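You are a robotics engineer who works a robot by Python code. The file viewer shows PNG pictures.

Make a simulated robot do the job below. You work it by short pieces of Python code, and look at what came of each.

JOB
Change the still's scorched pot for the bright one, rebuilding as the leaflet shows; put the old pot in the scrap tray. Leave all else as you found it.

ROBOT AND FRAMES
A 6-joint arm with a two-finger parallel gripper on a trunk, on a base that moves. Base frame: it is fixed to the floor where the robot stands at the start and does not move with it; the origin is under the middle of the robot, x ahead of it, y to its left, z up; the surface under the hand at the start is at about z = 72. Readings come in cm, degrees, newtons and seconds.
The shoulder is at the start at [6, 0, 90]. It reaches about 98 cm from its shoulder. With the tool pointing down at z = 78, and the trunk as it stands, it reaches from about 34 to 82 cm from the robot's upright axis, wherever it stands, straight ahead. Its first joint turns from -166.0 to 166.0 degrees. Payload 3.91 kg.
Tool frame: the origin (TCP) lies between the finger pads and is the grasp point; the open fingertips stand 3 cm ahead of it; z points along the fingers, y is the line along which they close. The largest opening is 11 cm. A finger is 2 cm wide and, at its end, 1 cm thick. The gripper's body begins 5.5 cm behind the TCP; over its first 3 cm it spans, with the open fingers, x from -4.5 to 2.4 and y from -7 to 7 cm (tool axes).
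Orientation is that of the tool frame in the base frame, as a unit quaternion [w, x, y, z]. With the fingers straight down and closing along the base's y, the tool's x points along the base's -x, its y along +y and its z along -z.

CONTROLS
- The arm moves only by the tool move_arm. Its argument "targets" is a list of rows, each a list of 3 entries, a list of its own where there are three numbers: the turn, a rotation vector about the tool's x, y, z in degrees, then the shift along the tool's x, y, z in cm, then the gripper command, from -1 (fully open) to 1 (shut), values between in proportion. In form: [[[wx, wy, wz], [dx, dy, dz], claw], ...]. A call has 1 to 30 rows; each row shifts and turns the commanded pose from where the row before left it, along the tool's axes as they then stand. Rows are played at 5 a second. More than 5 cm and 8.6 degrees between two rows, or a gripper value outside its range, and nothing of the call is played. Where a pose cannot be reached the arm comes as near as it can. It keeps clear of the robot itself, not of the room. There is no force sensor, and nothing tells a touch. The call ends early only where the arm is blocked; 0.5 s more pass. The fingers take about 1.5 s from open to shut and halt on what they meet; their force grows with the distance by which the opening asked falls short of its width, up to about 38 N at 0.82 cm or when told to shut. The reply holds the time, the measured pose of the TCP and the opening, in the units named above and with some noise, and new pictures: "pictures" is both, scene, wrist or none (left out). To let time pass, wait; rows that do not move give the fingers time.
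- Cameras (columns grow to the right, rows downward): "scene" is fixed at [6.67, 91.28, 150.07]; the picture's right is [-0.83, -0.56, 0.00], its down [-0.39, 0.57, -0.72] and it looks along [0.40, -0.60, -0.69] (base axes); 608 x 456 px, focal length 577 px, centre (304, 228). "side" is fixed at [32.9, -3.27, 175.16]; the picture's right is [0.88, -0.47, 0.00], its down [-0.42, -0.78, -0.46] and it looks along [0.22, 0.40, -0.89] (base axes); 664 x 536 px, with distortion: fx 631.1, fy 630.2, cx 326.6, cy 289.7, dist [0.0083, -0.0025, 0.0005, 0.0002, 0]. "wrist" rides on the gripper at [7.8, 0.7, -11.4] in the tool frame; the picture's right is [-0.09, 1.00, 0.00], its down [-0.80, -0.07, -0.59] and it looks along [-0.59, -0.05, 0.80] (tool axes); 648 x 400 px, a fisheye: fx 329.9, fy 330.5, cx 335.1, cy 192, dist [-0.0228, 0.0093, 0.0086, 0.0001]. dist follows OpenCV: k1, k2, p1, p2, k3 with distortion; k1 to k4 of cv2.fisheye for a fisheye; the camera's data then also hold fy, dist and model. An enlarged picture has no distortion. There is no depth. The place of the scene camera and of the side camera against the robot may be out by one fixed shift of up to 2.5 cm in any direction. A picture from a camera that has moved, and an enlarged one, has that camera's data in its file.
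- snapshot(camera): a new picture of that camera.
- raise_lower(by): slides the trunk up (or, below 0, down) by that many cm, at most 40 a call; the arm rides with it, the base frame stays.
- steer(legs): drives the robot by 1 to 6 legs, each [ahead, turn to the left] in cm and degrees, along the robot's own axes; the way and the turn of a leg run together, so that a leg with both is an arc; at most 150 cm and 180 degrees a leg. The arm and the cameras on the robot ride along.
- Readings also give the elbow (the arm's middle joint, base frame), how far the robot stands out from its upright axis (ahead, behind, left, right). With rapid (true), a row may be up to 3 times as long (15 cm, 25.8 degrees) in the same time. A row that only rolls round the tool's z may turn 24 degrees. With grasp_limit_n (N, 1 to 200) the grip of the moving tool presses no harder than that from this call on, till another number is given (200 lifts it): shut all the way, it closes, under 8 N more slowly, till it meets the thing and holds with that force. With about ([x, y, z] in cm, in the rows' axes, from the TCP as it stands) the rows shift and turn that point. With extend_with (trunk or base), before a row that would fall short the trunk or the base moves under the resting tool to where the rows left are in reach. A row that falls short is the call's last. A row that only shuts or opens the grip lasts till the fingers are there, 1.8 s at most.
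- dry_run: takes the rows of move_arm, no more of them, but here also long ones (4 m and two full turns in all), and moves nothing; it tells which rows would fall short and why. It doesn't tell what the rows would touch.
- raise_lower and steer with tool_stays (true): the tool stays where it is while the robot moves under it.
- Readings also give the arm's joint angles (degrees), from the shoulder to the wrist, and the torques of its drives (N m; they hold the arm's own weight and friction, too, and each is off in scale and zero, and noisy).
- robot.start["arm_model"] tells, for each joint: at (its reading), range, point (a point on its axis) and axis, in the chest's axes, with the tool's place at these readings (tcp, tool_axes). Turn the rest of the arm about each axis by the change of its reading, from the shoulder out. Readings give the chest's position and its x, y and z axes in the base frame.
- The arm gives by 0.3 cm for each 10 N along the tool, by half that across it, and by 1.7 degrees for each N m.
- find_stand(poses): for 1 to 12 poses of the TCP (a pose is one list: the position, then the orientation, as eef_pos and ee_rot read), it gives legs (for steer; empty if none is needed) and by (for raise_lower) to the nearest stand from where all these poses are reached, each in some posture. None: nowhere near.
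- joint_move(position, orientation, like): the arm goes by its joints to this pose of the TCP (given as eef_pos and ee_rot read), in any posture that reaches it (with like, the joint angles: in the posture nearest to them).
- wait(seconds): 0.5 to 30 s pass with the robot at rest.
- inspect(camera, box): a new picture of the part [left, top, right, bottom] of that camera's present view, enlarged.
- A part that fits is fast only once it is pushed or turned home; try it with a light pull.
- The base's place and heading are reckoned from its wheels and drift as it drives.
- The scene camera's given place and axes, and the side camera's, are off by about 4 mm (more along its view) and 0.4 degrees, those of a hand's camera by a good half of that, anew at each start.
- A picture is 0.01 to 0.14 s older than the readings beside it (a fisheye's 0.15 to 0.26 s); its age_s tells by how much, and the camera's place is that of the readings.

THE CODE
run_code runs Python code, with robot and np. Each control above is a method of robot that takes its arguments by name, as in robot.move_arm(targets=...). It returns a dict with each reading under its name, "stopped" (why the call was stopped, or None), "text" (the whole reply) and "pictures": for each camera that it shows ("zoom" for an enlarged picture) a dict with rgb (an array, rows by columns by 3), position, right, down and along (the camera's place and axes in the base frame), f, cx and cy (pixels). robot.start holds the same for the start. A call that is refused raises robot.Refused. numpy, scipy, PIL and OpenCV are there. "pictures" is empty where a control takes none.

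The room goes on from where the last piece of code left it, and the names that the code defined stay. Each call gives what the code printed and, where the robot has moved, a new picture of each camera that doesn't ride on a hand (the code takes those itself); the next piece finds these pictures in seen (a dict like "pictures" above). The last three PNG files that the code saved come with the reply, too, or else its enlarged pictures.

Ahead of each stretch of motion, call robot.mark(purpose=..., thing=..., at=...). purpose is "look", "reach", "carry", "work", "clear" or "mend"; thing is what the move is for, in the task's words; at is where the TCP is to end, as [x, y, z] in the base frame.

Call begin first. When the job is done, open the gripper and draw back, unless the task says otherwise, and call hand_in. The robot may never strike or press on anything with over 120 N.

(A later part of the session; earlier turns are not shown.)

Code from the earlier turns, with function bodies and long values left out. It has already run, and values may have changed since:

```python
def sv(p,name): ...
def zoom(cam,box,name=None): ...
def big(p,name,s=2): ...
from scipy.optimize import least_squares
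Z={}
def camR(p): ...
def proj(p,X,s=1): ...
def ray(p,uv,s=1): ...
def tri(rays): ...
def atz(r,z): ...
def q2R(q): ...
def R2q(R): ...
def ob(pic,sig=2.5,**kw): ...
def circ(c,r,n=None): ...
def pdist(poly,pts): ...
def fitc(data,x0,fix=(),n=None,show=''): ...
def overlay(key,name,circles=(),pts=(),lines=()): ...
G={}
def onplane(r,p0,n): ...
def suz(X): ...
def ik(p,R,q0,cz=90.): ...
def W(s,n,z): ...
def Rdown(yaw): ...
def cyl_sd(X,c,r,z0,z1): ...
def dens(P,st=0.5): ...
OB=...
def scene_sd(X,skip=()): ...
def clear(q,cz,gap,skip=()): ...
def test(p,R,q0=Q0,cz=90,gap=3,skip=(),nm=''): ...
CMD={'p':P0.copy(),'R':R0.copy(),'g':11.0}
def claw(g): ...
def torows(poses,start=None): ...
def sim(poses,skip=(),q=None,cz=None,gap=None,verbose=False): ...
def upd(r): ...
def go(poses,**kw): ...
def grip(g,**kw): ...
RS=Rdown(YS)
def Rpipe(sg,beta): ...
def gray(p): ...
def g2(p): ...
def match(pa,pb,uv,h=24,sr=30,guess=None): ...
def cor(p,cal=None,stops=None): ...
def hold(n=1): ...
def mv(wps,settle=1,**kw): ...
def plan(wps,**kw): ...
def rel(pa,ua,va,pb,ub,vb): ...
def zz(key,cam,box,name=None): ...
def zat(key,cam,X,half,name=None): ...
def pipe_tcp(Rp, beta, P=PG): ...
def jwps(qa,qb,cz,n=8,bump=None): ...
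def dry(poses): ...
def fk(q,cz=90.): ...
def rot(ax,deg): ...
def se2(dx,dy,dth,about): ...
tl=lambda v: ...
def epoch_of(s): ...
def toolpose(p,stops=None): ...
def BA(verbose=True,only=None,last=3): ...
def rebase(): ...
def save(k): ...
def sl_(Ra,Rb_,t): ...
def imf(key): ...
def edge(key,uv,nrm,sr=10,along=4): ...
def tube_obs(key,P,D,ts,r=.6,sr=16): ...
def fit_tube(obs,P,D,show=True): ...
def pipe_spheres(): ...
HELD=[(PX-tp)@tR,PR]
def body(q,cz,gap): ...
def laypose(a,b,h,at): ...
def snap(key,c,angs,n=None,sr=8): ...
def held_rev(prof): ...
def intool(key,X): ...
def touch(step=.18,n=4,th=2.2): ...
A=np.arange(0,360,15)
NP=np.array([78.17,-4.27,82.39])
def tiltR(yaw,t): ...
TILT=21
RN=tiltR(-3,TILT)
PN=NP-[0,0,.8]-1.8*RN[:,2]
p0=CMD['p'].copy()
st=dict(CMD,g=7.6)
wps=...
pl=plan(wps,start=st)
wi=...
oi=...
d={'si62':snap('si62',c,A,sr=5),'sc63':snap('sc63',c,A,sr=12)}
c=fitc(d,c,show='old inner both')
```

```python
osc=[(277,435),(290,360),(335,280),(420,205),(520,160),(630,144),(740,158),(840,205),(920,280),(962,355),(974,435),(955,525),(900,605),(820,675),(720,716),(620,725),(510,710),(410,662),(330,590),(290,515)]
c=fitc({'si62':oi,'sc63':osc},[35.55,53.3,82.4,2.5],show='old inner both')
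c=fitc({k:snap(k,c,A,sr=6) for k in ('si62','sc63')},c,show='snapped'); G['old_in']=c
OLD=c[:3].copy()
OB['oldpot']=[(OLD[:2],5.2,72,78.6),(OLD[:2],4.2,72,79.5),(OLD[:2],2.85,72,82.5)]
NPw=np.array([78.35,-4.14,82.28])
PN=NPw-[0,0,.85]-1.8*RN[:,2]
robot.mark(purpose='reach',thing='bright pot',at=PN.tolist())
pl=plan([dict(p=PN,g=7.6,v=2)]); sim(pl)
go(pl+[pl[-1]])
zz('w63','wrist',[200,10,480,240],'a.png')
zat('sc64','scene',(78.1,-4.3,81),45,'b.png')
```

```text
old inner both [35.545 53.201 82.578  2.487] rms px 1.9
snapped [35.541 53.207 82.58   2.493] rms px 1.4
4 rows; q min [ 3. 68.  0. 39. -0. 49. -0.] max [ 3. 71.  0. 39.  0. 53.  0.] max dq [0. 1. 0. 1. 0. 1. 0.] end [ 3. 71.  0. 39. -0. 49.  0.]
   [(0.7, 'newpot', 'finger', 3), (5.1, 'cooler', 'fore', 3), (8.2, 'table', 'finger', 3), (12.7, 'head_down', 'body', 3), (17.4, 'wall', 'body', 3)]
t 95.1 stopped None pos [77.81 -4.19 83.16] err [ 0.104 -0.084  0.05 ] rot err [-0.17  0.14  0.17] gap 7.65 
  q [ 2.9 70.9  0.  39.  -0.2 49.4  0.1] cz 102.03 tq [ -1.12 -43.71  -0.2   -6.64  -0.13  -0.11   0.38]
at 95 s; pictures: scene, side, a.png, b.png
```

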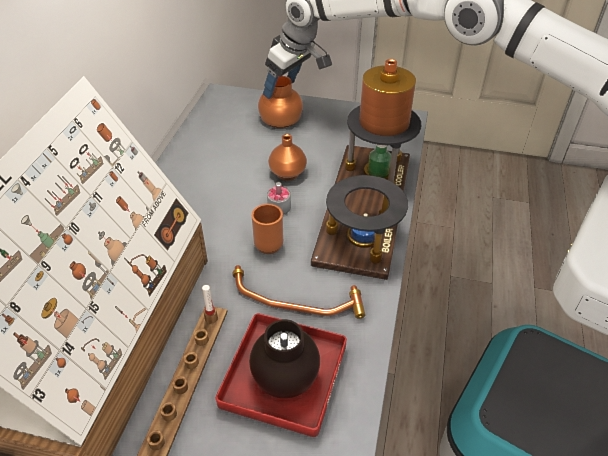

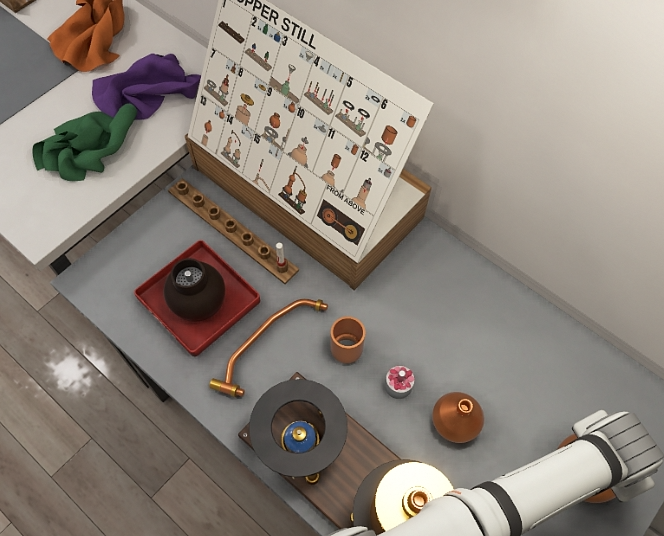

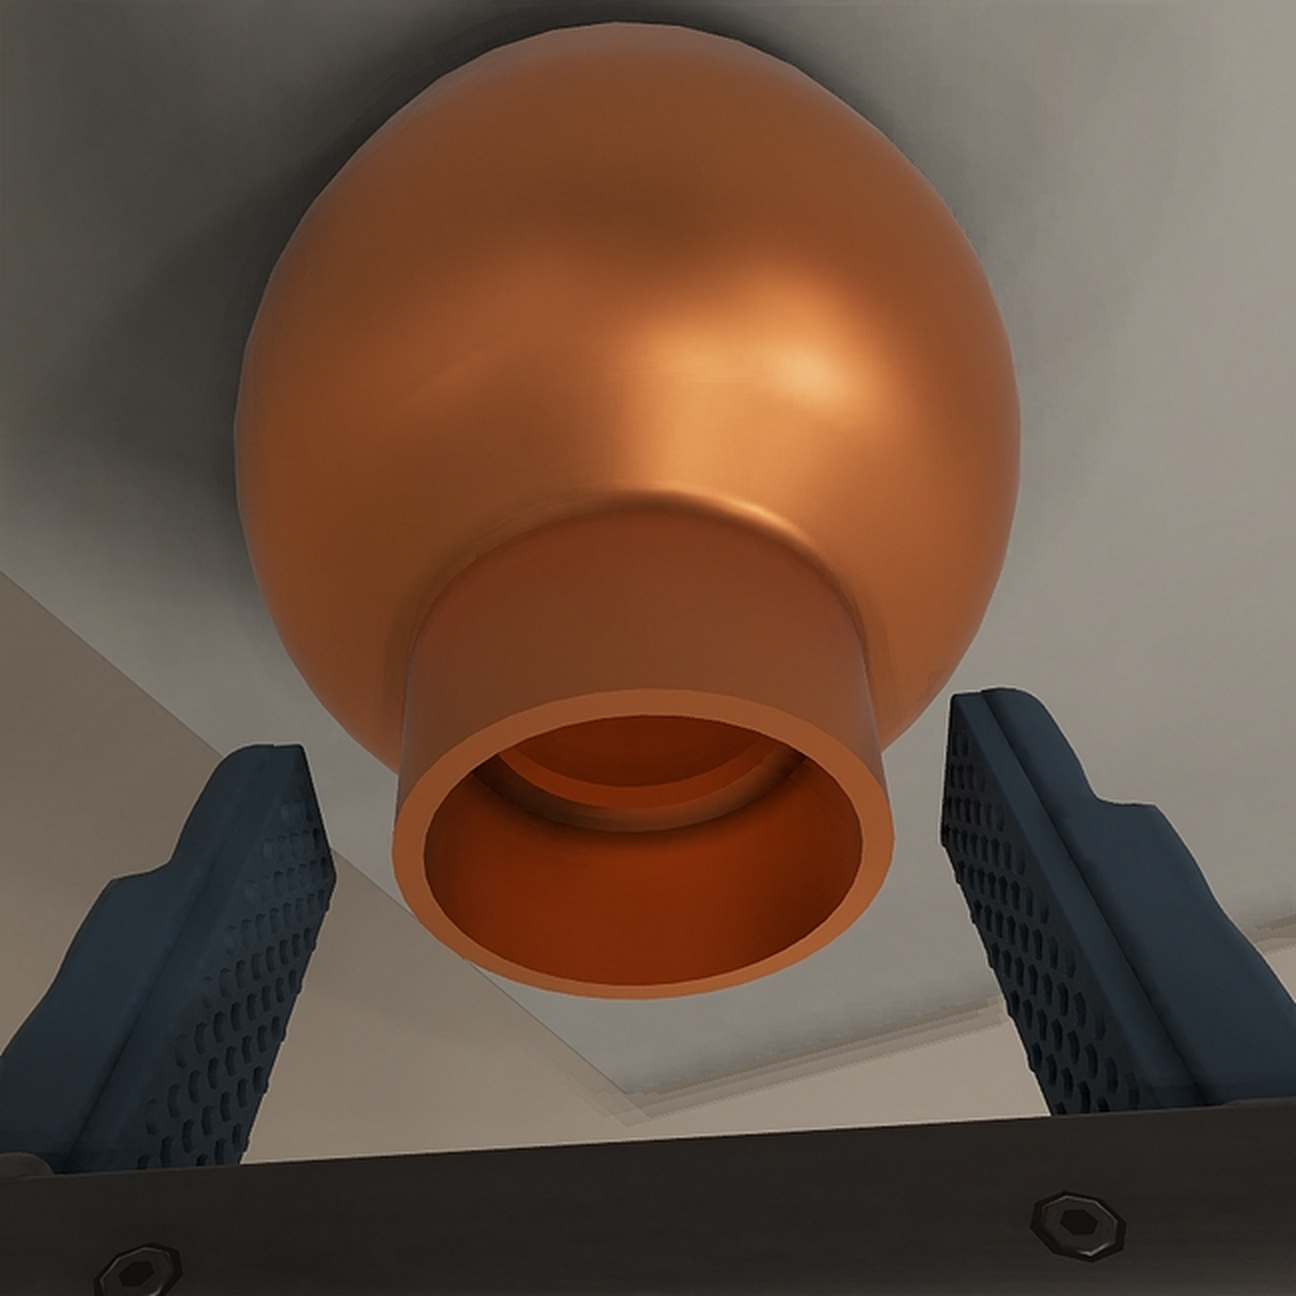

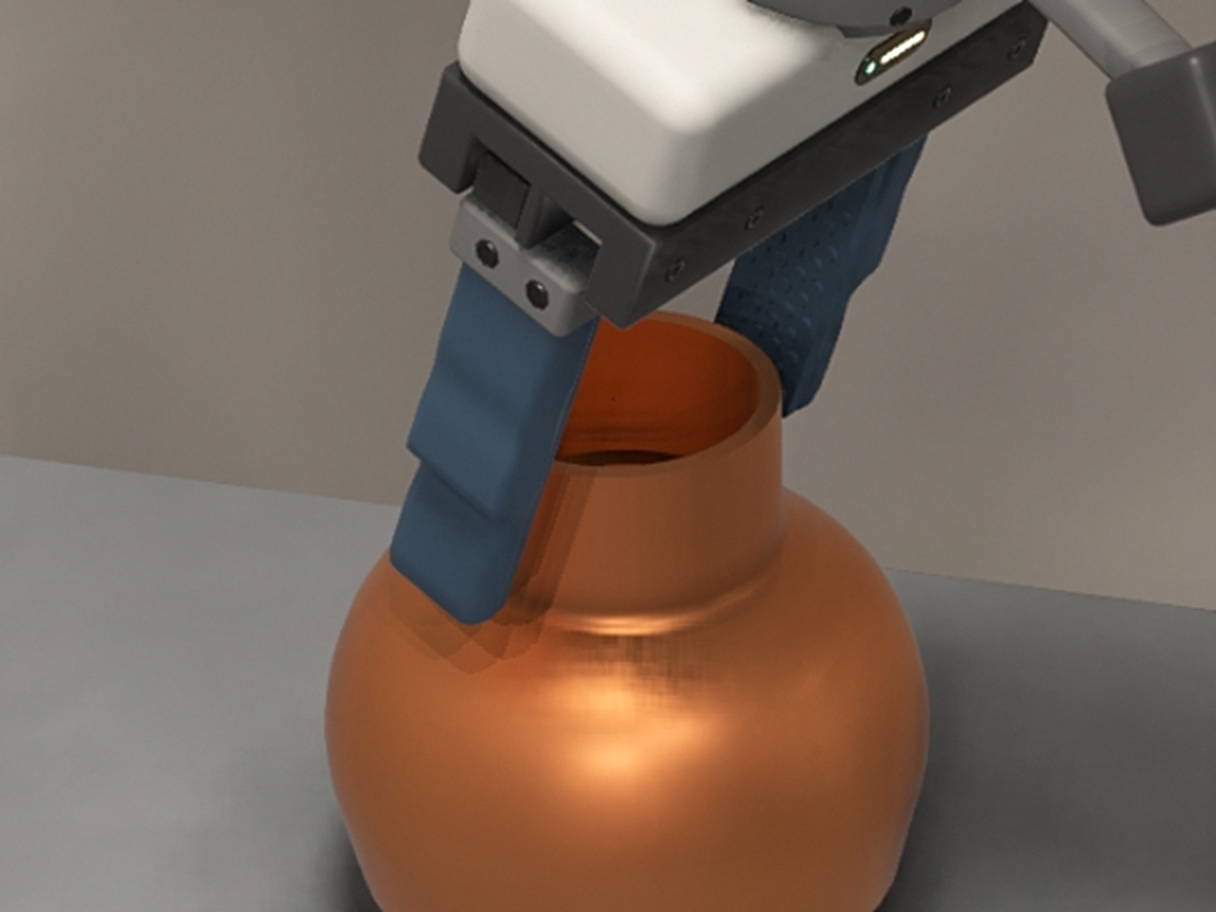

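```python
def fit5(keys,c,r,n0=(0,0,1),angs=A,sr=5,it=2,show=''):
    """circle(s) of known radius with free centre and normal"""
    if isinstance(keys,str): keys=[keys]
    rs=np.atleast_1d(r); c=np.array(c[:3],float); n=np.array(n0,float)
    for _ in range(it):
        d=[(k,rr,snap(k,[*c,rr],angs,n=n,sr=sr)) for k in keys for rr in rs]; cs={k:cor(Z[k]) for k in keys}
        def res(v):
            nn=np.array([v[3],v[4],1.]); nn/=np.linalg.norm(nn)
            return np.concatenate([pdist(proj(cs[k],circ(v[:3],rr,nn),2),pts) for k,rr,pts in d])
        s=least_squares(res,np.r_[c,n[:2]/n[2]+1e-3],x_scale=[1,1,1,.1,.1],diff_step=None,loss='soft_l1'); c=s.x[:3]; n=np.r_[s.x[3:],1]; n/=np.linalg.norm(n)
    print(show,c,'tilt deg',np.degrees(n[:2]).round(2),'rms %.2f'%np.sqrt(np.mean(s.fun**2)))
    return c,n
wi=[(423,858),(440,805),(490,760),(560,727),(645,714),(730,727),(800,758),(845,800),(862,850),(845,900),(800,942),(730,972),(645,985),(560,974),(490,945),(440,903)]
c=fitc({'w63':wi},[78.3,-4.2,82.3,2.5],fix='r'); c,n=fit5('w63',c,[2.5,2.85],show='before grip')
go([(CMD['p'],CMD['R'],0)],grasp_limit_n=35)
save('np_down')
zz('w64','wrist',[200,10,480,240],'a.png')
c,n=fit5('w64',c,[2.5,2.85],sr=12,it=3,show='gripped'); NPH=intool('w64',c); NPn=CMD['R'].T@n; print(NPH,NPn)
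```

```text
[78.486 -4.016 81.765  2.5  ] rms px 2.5
before grip [78.402 -4.005 81.831] tilt deg [-0.12 -0.09] rms 0.60
t 96.9 stopped None pos [77.84 -4.19 83.16] err [ 0.134 -0.084  0.05 ] rot err [-0.17  0.14  0.17] gap 5.67 
  q [ 2.9 71.1  0.  38.6 -0.2 49.6  0. ] cz 102.03 tq [ -1.35 -40.12  -0.05  -6.24   0.11  -0.18   0.34]
gripped [78.33  -3.999 81.925] tilt deg [-1.75  0.77] rms 6.69
[-0.151  0.14   1.328] [-0.329  0.012 -0.944]
at 97 s; pictures: scene, side, a.png
```

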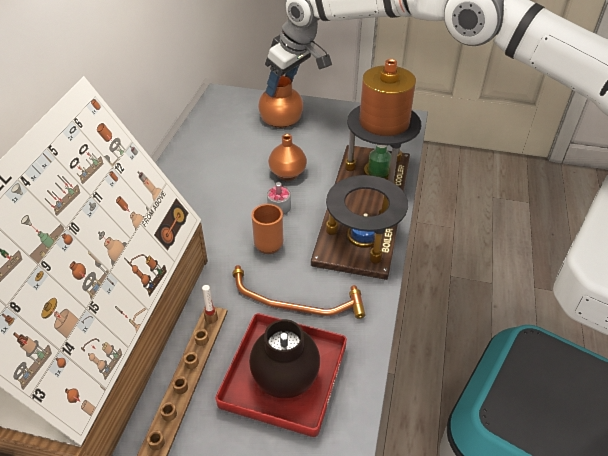

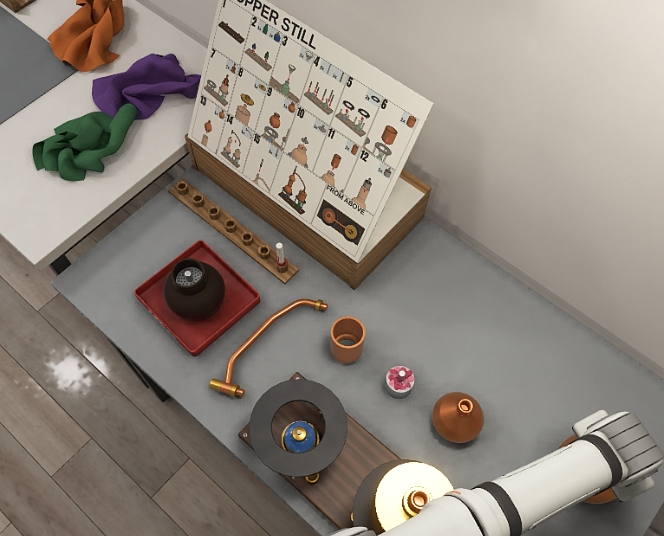

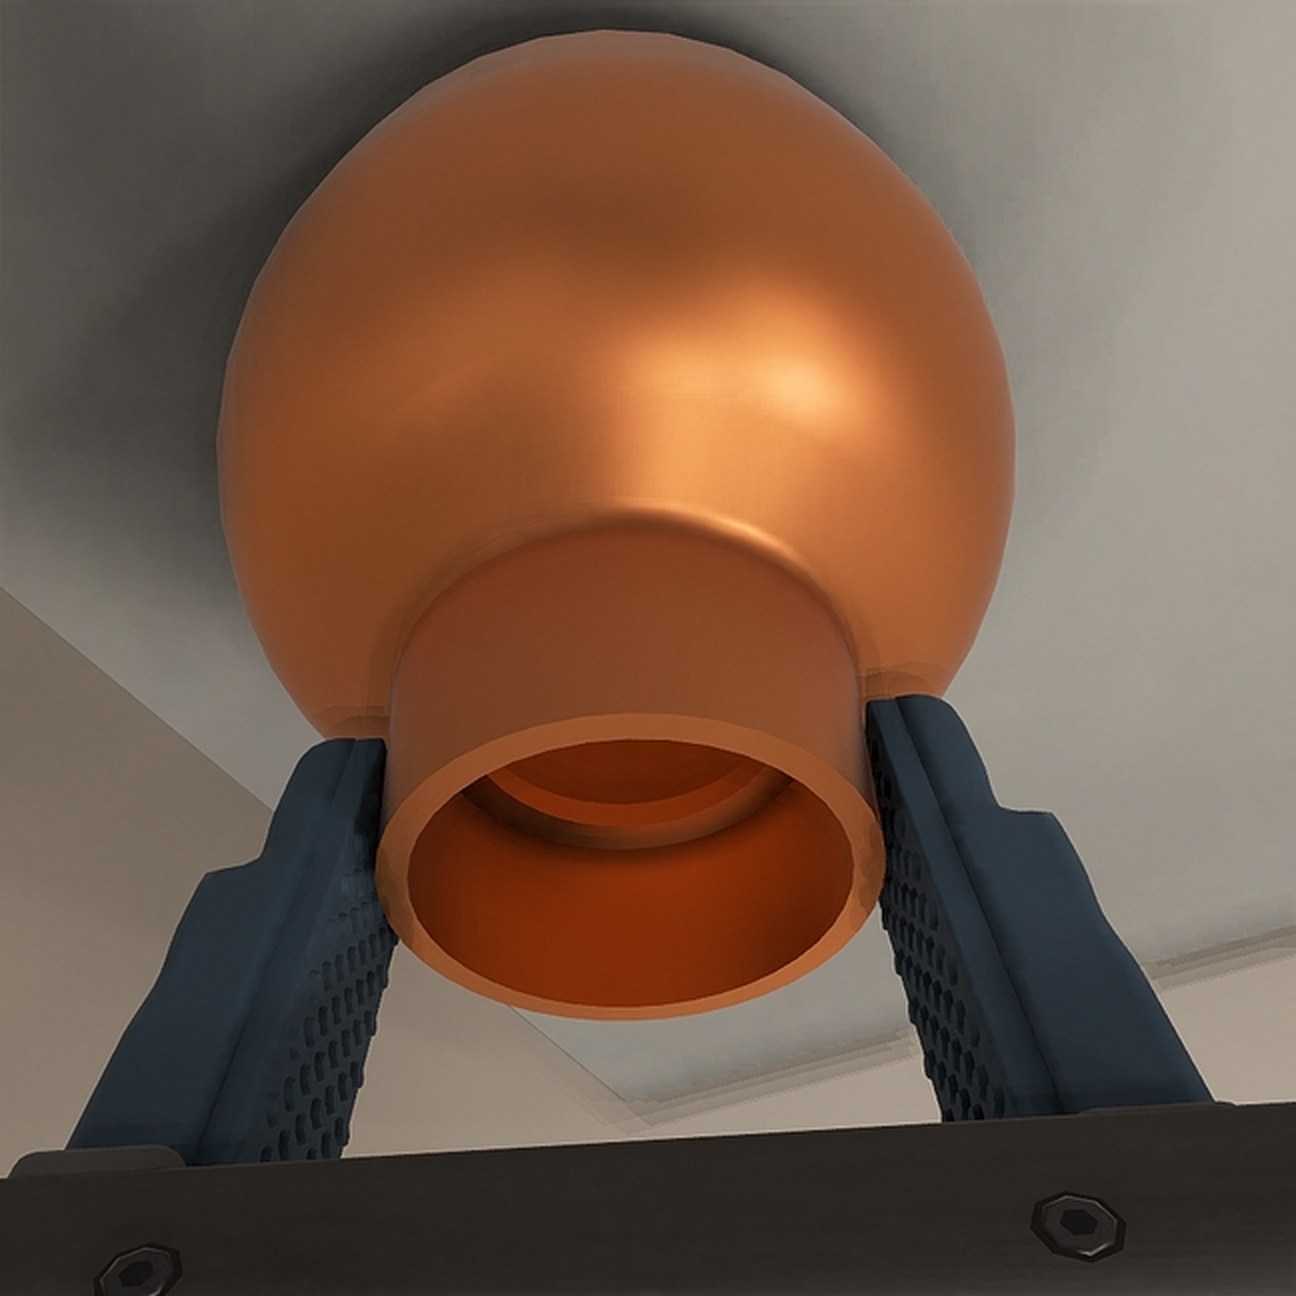

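```python
wi=[(407,884),(425,830),(475,785),(545,752),(630,739),(715,750),(785,782),(835,825),(854,873),(837,922),(790,965),(715,995),(630,1006),(545,996),(475,967),(425,928)]
c=fitc({'w64':wi},[78.3,-4.2,82.3,2.5],fix='r'); c,n=fit5('w64',c,[2.5],sr=6,it=3,show='gripped'); NPH=intool('w64',c); NPn=CMD['R'].T@n; print(NPH,NPn)
# held model
prof=[(0,2.85),(-2.5,2.85),(-4,4.4),(-6,5.2),(-9,4.95),(-10.4,3.9)]
X=[];rr=[]
for z,r_ in prof:
    for a in np.linspace(0,2*np.pi,12,endpoint=False): X.append(CMD['R'].T@(c+[(r_-.5)*np.cos(a),(r_-.5)*np.sin(a),z+(.5 if z<-10 else 0)]-CMD['p'])); rr.append(.5)
HELD[:]=[np.array(X),np.array(rr)]
NEWPOT_OB=OB.pop('newpot')
RH=np.array([40.165,21.06,91.90])
RR=tiltR(24,TILT); PR=RH-RR@NPH; print(PR)
p0=CMD['p'].copy()
wps=[dict(p=p0+[-1,0.3,9],R=RN,v=3,b=5),dict(p=np.array([62,15,99.]),R=tiltR(12.5,TILT),v=4,b=9),dict(p=PR+[1.5,-.2,6.5],R=RR,v=3.5,b=3),dict(p=PR+[0,0,2.0],R=RR,v=1.5)]
pl=plan(wps); sim(pl,gap=5.7,verbose=True); print(dry(pl))
```

```text
[78.447 -4.163 82.115  2.5  ] rms px 2.6
gripped [78.346 -4.151 82.181] tilt deg [-0.1  -0.06] rms 0.21
[-0.266 -0.011  1.098] [-0.357 -0.001 -0.934]
[39.574 20.809 92.83 ]
0 [77.6 -4.1 84. ] [ 3. 70.  0. 40. -0. 49.  0.] [(0.7, 'table', 'held'), (5.8, 'cooler', 'fore')]
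1 [77.4 -4.  86. ] [ 3. 68.  0. 41. -0. 50.  0.] [(2.8, 'table', 'held'), (7.4, 'cooler', 'fore')]
2 [77.  -3.8 88.8] [ 3. 65.  0. 42. -0. 52.  0.] [(5.6, 'table', 'held'), (9.4, 'cooler', 'fore')]
3 [76.3 -3.1 91.1] [ 2. 62.  0. 45. -0. 52.  0.] [(7.9, 'table', 'held'), (10.1, 'cooler', 'cam')]
4 [74.8 -1.4 92.9] [ 1. 58.  0. 51.  0. 50. -0.] [(9.0, 'cooler', 'cam'), (9.2, 'head_down', 'held')]
5 [72.5  1.5 94.1] [-1. 53.  0. 59.  0. 47. -0.] [(6.8, 'head_down', 'held'), (7.4, 'cooler', 'cam')]
6 [70.2  4.5 95.2] [-3. 48.  0. 66.  0. 45. -1.] [(5.1, 'head_down', 'held'), (6.5, 'cooler', 'cam')]
7 [67.9  7.5 96.3] [-6. 44.  0. 72.  0. 43. -1.] [(3.5, 'head_down', 'held'), (6.6, 'cooler', 'cam')]
8 [65.4 10.4 97.3] [-8. 41.  0. 77.  0. 42. -1.] [(4.1, 'head_down', 'held'), (7.2, 'cooler', 'cam')]
9 [62.7 12.8 98.1] [-10.  37.   0.  82.   0.  40.  -1.] [(5.0, 'head_down', 'held'), (7.1, 'cooler', 'held')]
10 [59.9 14.6 98.6] [-12.  33.   0.  88.   0.  38.  -1.] [(5.5, 'head_down', 'held'), (6.1, 'cooler', 'held')]
11 [57.  16.1 99. ] [-14.  30.   0.  93.   0.  36.  -1.] [(5.4, 'cooler', 'held'), (6.8, 'head_down', 'held')]
12 [53.8 17.2 99.1] [-16.  26.   0.  99.   1.  34.  -1.] [(5.0, 'cooler', 'held'), (6.3, 'ring', 'held')]
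13 [50.5 18.1 99.2] [-18.  23.   0. 104.   1.  32.  -1.] [(4.7, 'cooler', 'held'), (5.0, 'ring', 'held')]
14 [47.2 19.  99.2] [-20.  19.   0. 110.   1.  30.  -1.] [(5.1, 'cooler', 'held'), (5.1, 'ring', 'held')]
15 [43.9 19.8 99.3] [-22.  16.   0. 115.   0.  29.  -1.] [(5.1, 'ring', 'held'), (6.3, 'cooler', 'held')]
16 [41.8 20.4 99. ] [-23.  14.   0. 118.  -0.  27.   0.] [(4.8, 'ring', 'held'), (7.1, 'cooler', 'held')]
17 [40.9 20.6 98.2] [-24.  14.   0. 120.  -0.  26.   1.] [(4.0, 'ring', 'held'), (7.3, 'cooler', 'held')]
18 [40.3 20.7 97. ] [-25.  14.   0. 121.  -1.  23.   1.] [(2.8, 'ring', 'held'), (7.5, 'cooler', 'held')]
19 [39.8 20.8 95.6] [-25.  15.   0. 123.  -1.  21.   2.] [(1.4, 'ring', 'held'), (7.6, 'cooler', 'held')]
20 [39.6 20.8 94.8] [-25.  16.   0. 124.  -1.  20.   2.] [(0.6, 'ring', 'held'), (7.6, 'cooler', 'held')]
21 rows; q min [-25.  14.   0.  39.  -1.  20.  -1.] max [  3.  71.   0. 124.   1.  52.   2.] max dq [2. 5. 0. 8. 0. 3. 1.] end [-25.  16.   0. 124.  -1.  20.   2.]
   [(0.6, 'ring', 'held', 20), (0.7, 'table', 'held', 0), (3.5, 'head_down', 'held', 7), (4.7, 'cooler', 'held', 13), (9.7, 'basket_down', 'held', 10)]
every row is in reach
at 97 s; pictures: scene, side
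```

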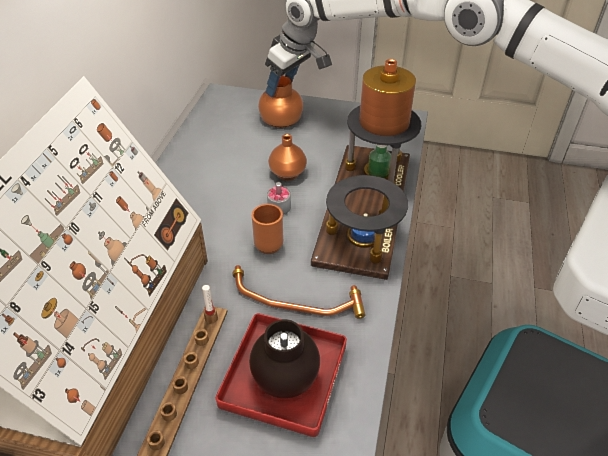

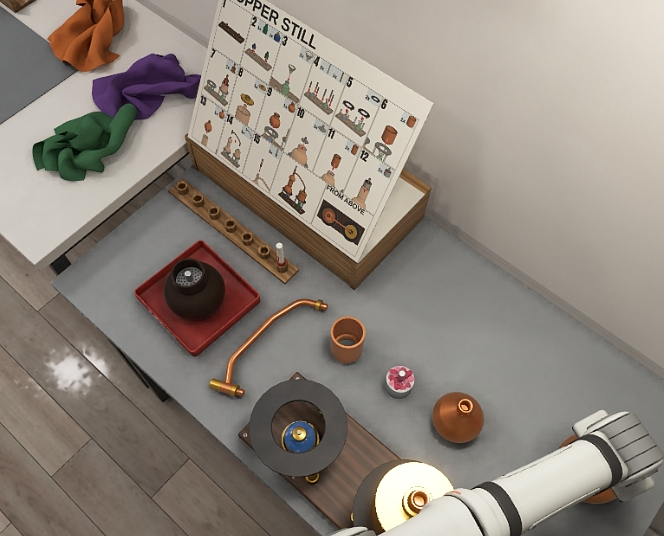

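```python
wps=[dict(p=p0+[-1,0.3,11.5],R=RN,v=3,b=5),dict(p=np.array([62,15.5,99.5]),R=tiltR(12.5,TILT),v=4,b=9),dict(p=PR+[.3,0,6.5],R=RR,v=3.5,b=2.5),dict(p=PR+[0,0,2.0],R=RR,v=1.5)]
pl=plan(wps); sim(pl,gap=5.7)
robot.mark(purpose='carry',thing='bright pot',at=PR.tolist())
go(pl+[pl[-1]]*2)
zz('w65','wrist',[170,0,510,260],'a.png')
zat('sc65','scene',(40.16,21.06,88),55,'b.png')
zat('si65','side',(40.16,21.06,86),62,'c.png')
```

```text
22 rows; q min [-25.  13.   0.  39.  -1.  20.  -0.] max [  3.  71.   0. 124.   0.  54.   2.] max dq [3. 5. 0. 8. 0. 3. 1.] end [-25.  16.   0. 124.  -1.  20.   2.]
   [(0.6, 'ring', 'held', 21), (0.7, 'table', 'held', 0), (4.6, 'head_down', 'held', 8), (4.9, 'cooler', 'held', 14), (10.1, 'basket_down', 'held', 11)]
t 101.9 stopped None pos [39.61 20.76 94.82] err [ 0.036 -0.049 -0.01 ] rot err [-0.21  0.34  0.16] gap 5.67 
  q [-25.4  15.4   0.  123.4  -1.7  20.6   2.9] cz 102.03 tq [ -1.28 -20.28  -0.07  -5.9   -0.2   -0.24   0.42]
at 102 s; pictures: scene, side, a.png, b.png, c.png
```

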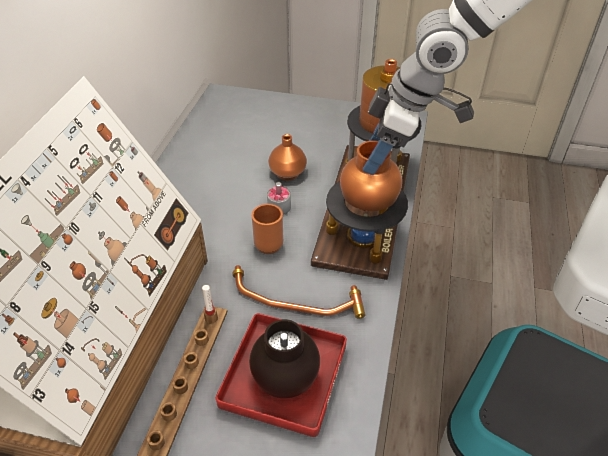

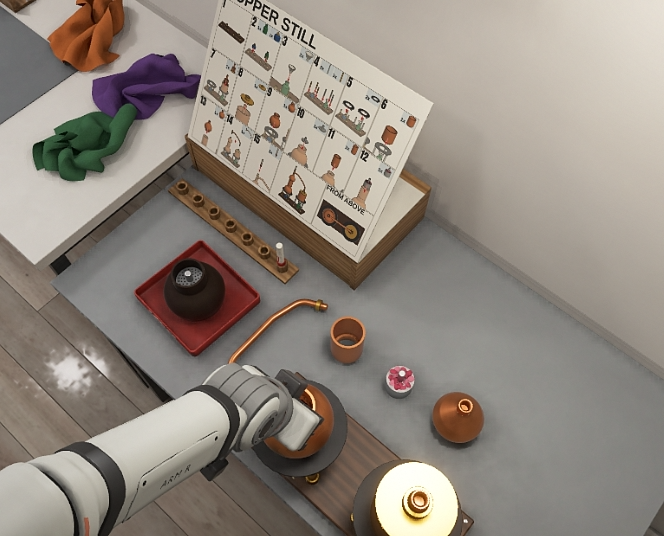

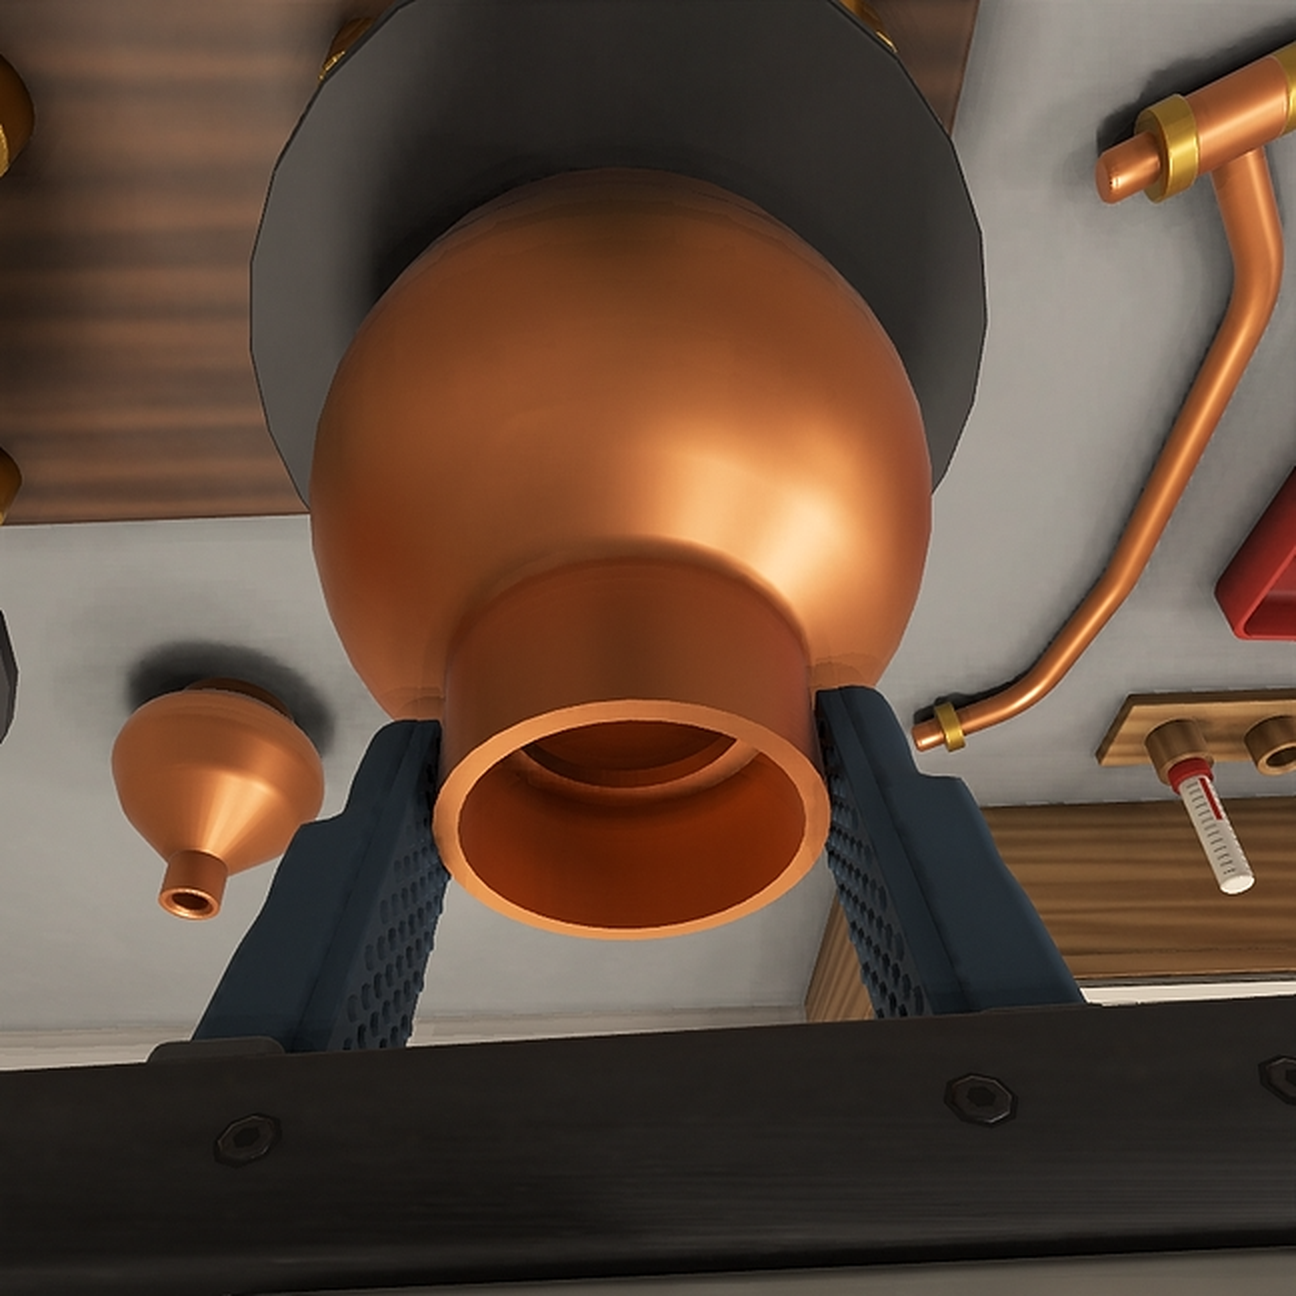

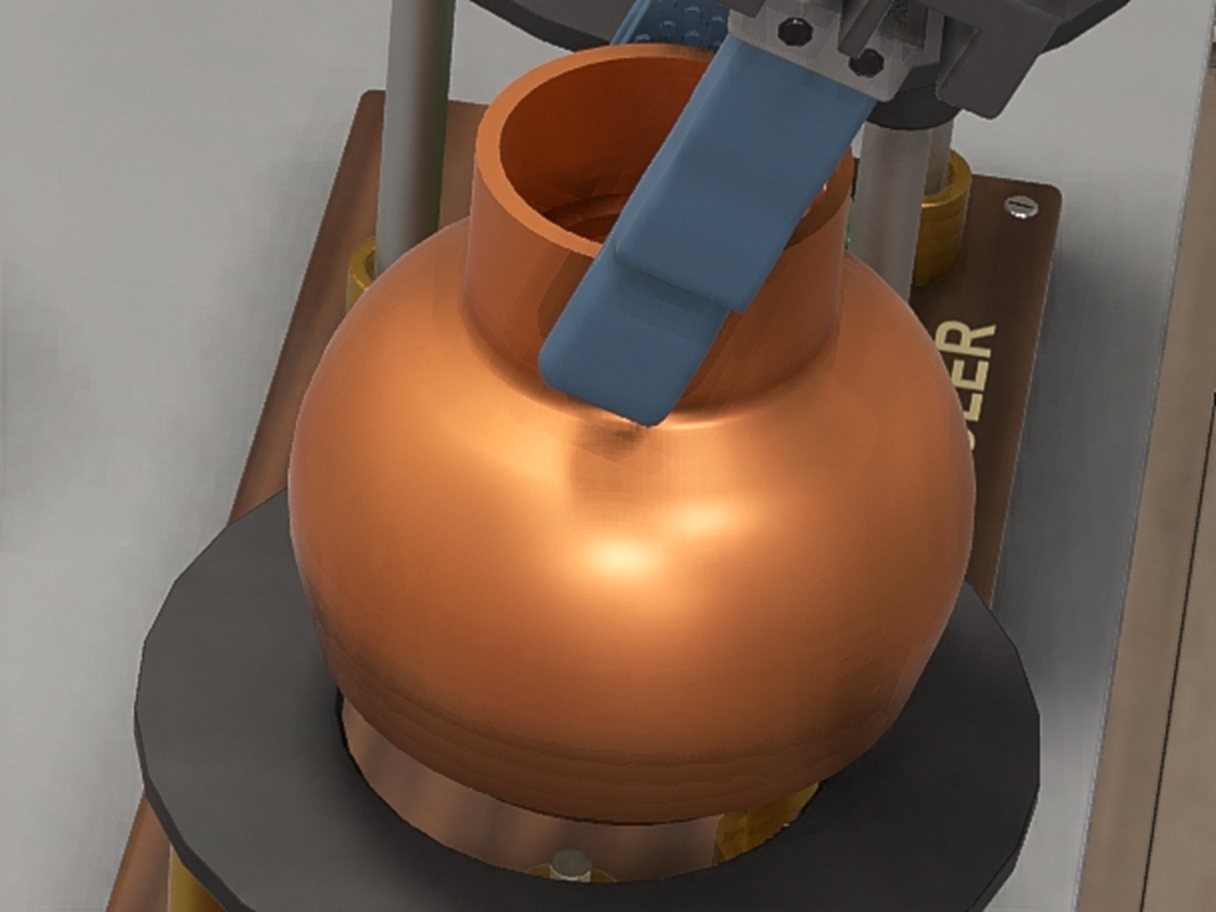

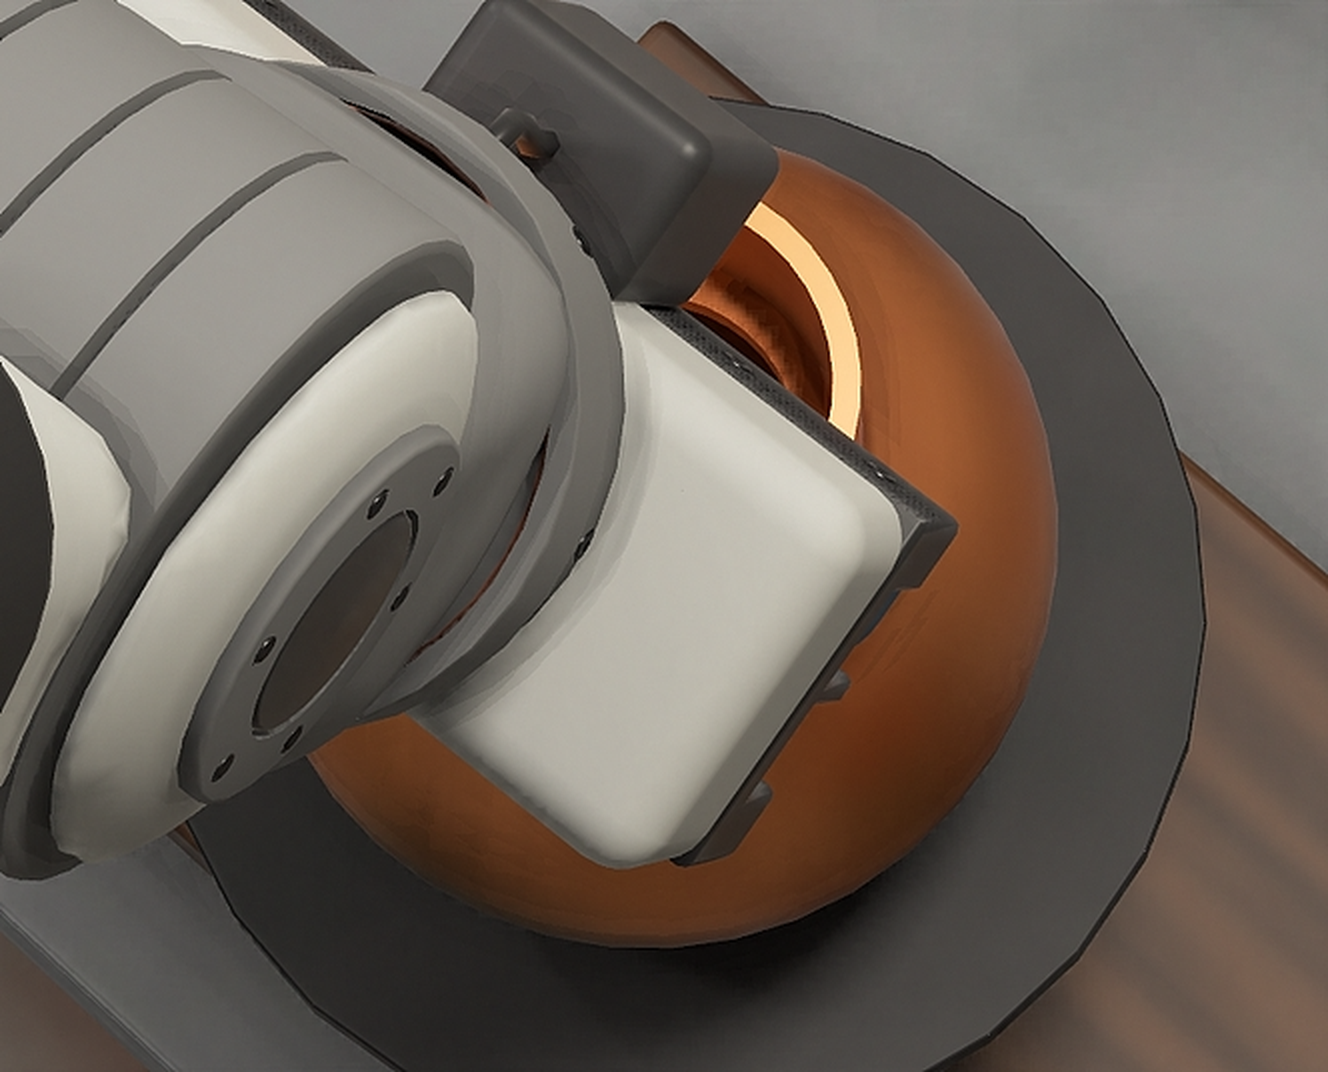

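```python
c0=CMD['p']+CMD['R']@NPH
c,n=fit5('w65',c0,[2.5],sr=6,it=3,show='wrist rim'); print(intool('w65',c),CMD['R'].T@n)
sc_in=[(500,150),(512,112),(545,82),(600,62),(660,56),(700,60),(520,195),(560,226),(595,243)]
si_in=[(748,230),(790,268),(815,315),(830,370),(829,410)]
si_out=[(762,203),(810,245),(845,305),(861,370),(857,430)]
c1=fitc({'sc65':sc_in,'si65':si_in},[*c0,2.5],fix='r',show='rim fixed cams')
def resnap(key,c,pts,n=None,sr=6):
    uv=proj(cor(Z[key]),circ(c[:3],c[3],n),2); out=[]
    for p in pts:
        i=np.argmin(np.linalg.norm(uv-p,axis=1)); t=uv[(i+1)%360]-uv[i-1]; out.append(edge(key,p,[-t[1],t[0]],sr,2)[0])
    return out
c1=fitc({'sc65':resnap('sc65',c1,sc_in),'si65':resnap('si65',c1,si_in)},c1,fix='r',show='rim fixed cams snapped')
hole=[(336,705),(345,750),(372,795),(420,838),(475,865),(550,882),(620,884),(690,868),(760,838),(800,812)]
print(fitc({'sc65':hole},G['ring_hole'],fix='z'))
overlay('sc65','b.png',circles=[c1,G['ring_hole'],[c1[0],c1[1],c1[2]-9.1,4.93],[c1[0],c1[1],c1[2]-10.3,3.85]])
overlay('si65','c.png',circles=[c1,[c1[0],c1[1],c1[2]-9.1,4.93],[c1[0],c1[1],c1[2]-6.2,5.2],[40.17,21.06,82.84,7.35]])
overlay('w65','a.png',circles=[[*c,2.5],[c[0],c[1],c[2]-9.1,4.93],[40.17,21.06,82.84,7.35]])
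```

```text
wrist rim [40.166 21.062 93.901] tilt deg [-0.02 -0.07] rms 0.21
[-0.268 -0.009  1.098] [-0.358 -0.001 -0.934]
rim fixed cams [39.878 20.897 93.956  2.5  ] rms px 0.7
rim fixed cams snapped [39.907 20.893 93.94   2.5  ] rms px 0.7
 [40.08  21.4   82.84   3.977] rms px 2.4
[40.08  21.4   82.84   3.977]
at 102 s; pictures: b.png, c.png, a.png
```

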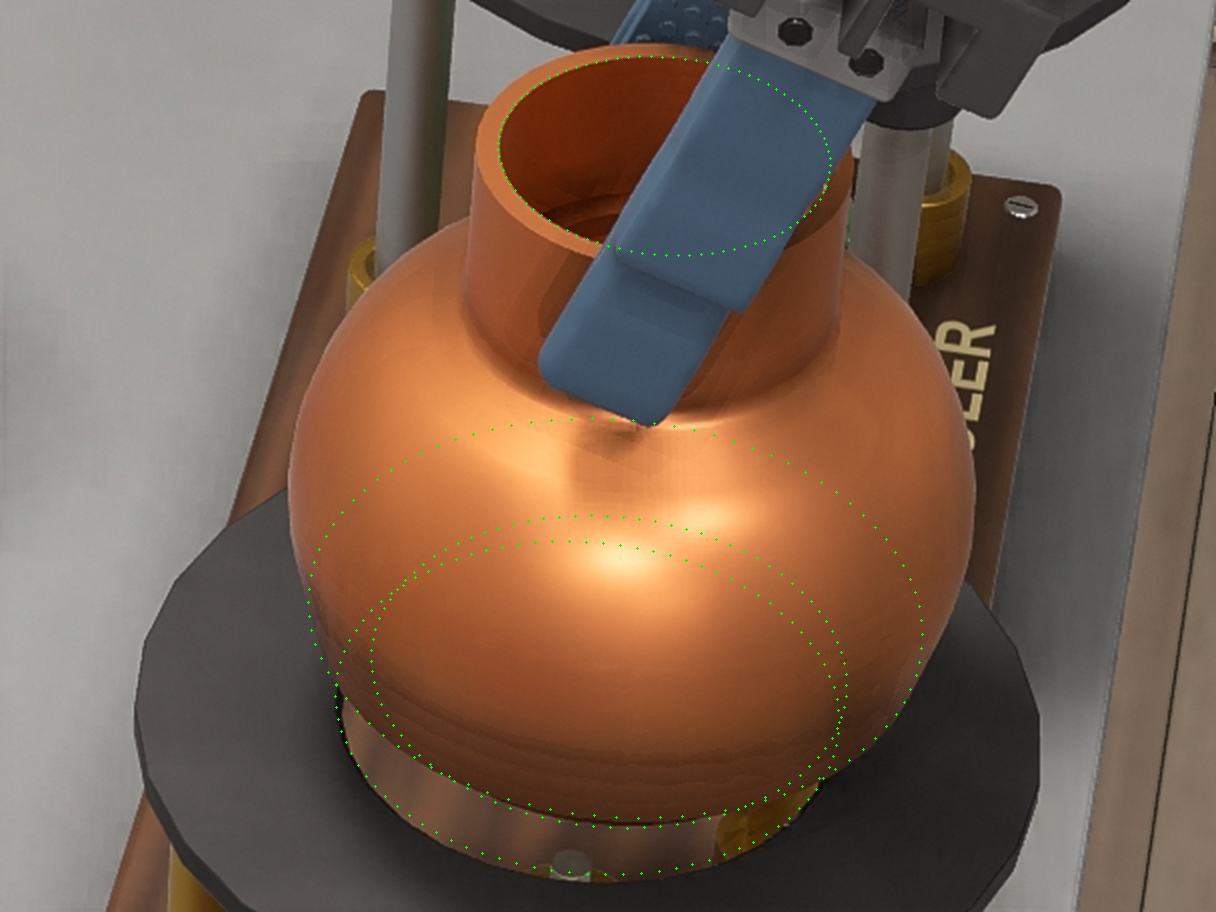

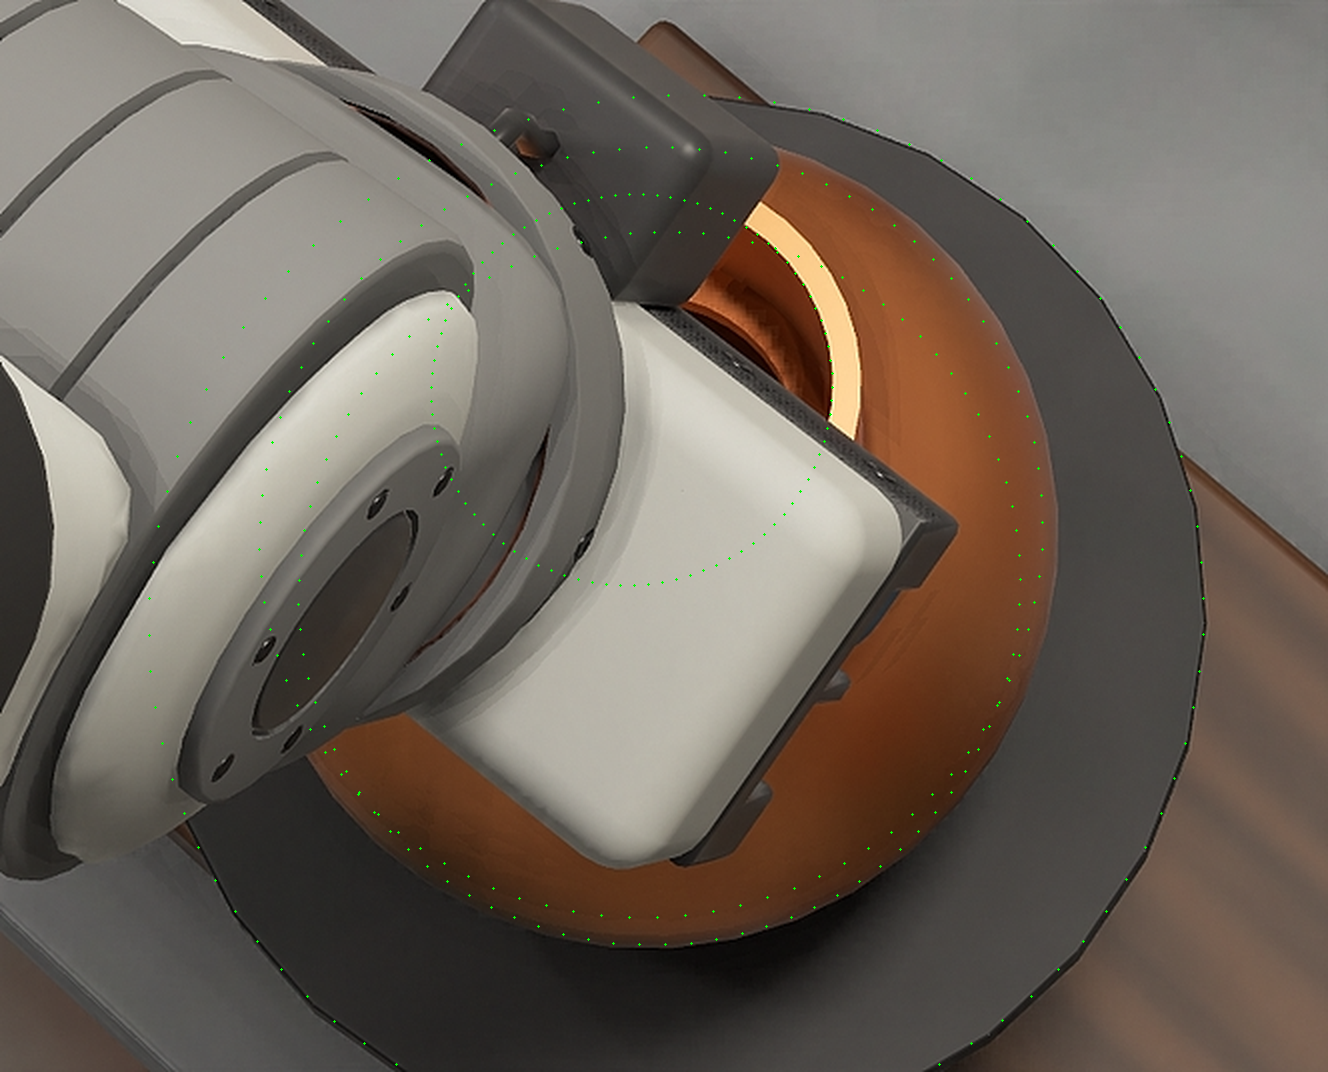

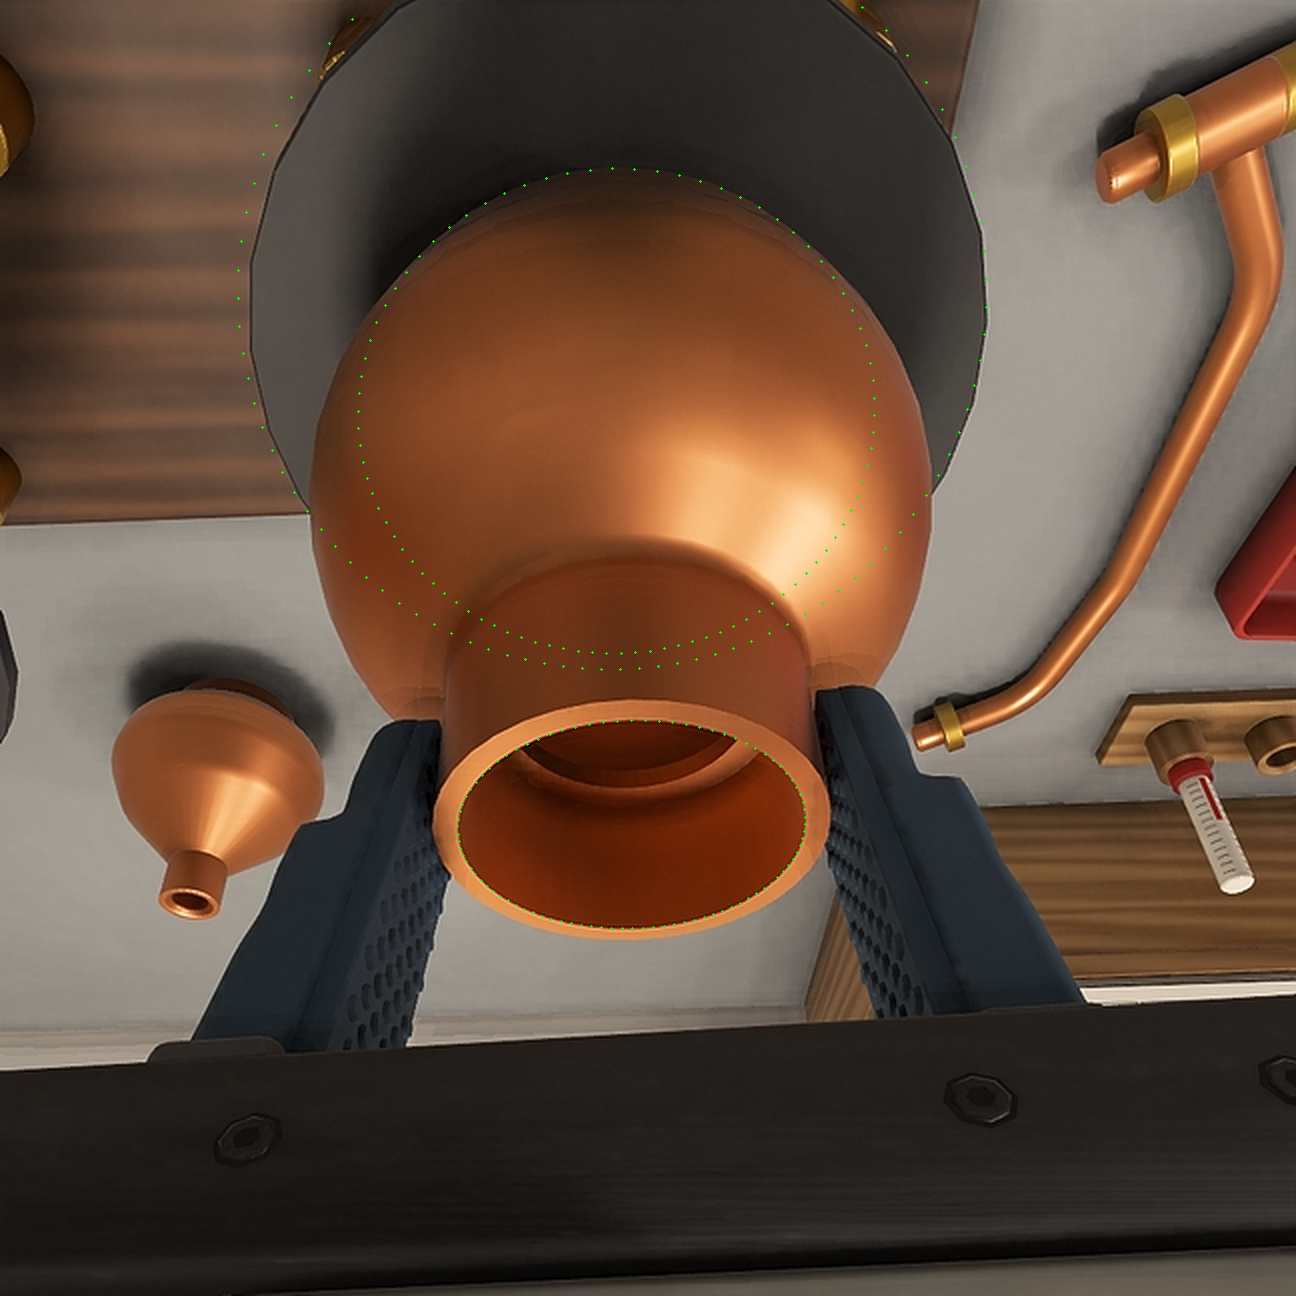

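```python
rw=[(395,3),(360,38),(325,78),(297,125),(275,175),(260,225),(251,275),(251,345),(262,395),(275,440),(300,495),(845,5),(900,55),(925,95),(950,140),(970,190),(982,235),(987,318),(982,365),(975,410),(955,455),(935,490)]
cr=fitc({'w65':rw},[40.17,21.06,82.84,7.35],fix='r',show='ring in wrist'); cr=fitc({'w65':rw},[40.17,21.06,82.84,7.35],fix='zr',show='ring in wrist')
fl=[(372,728),(400,752),(440,779),(500,803),(560,817),(630,823),(700,819),(760,804),(800,788),(850,760)]
fl=resnap('sc65',[c1[0],c1[1],84.85,4.93],fl,sr=8)
sb=[(320,778),(360,835),(440,897),(540,935),(640,948),(740,938),(830,905),(900,858)]
print(fitc({'sc65':fl,'si65':resnap('si65',[c1[0],c1[1],84.85,4.93],sb[2:7],sr=8)},[c1[0],c1[1],84.85,4.93],fix='r'))
```

```text
ring in wrist [40.34  21.241 82.724  7.35 ] rms px 1.8
ring in wrist [40.331 21.234 82.84   7.35 ] rms px 2.3
 [39.834 20.876 84.764  4.93 ] rms px 2.3
[39.834 20.876 84.764  4.93 ]
at 102 s; pictures: none, as the robot has not moved
```

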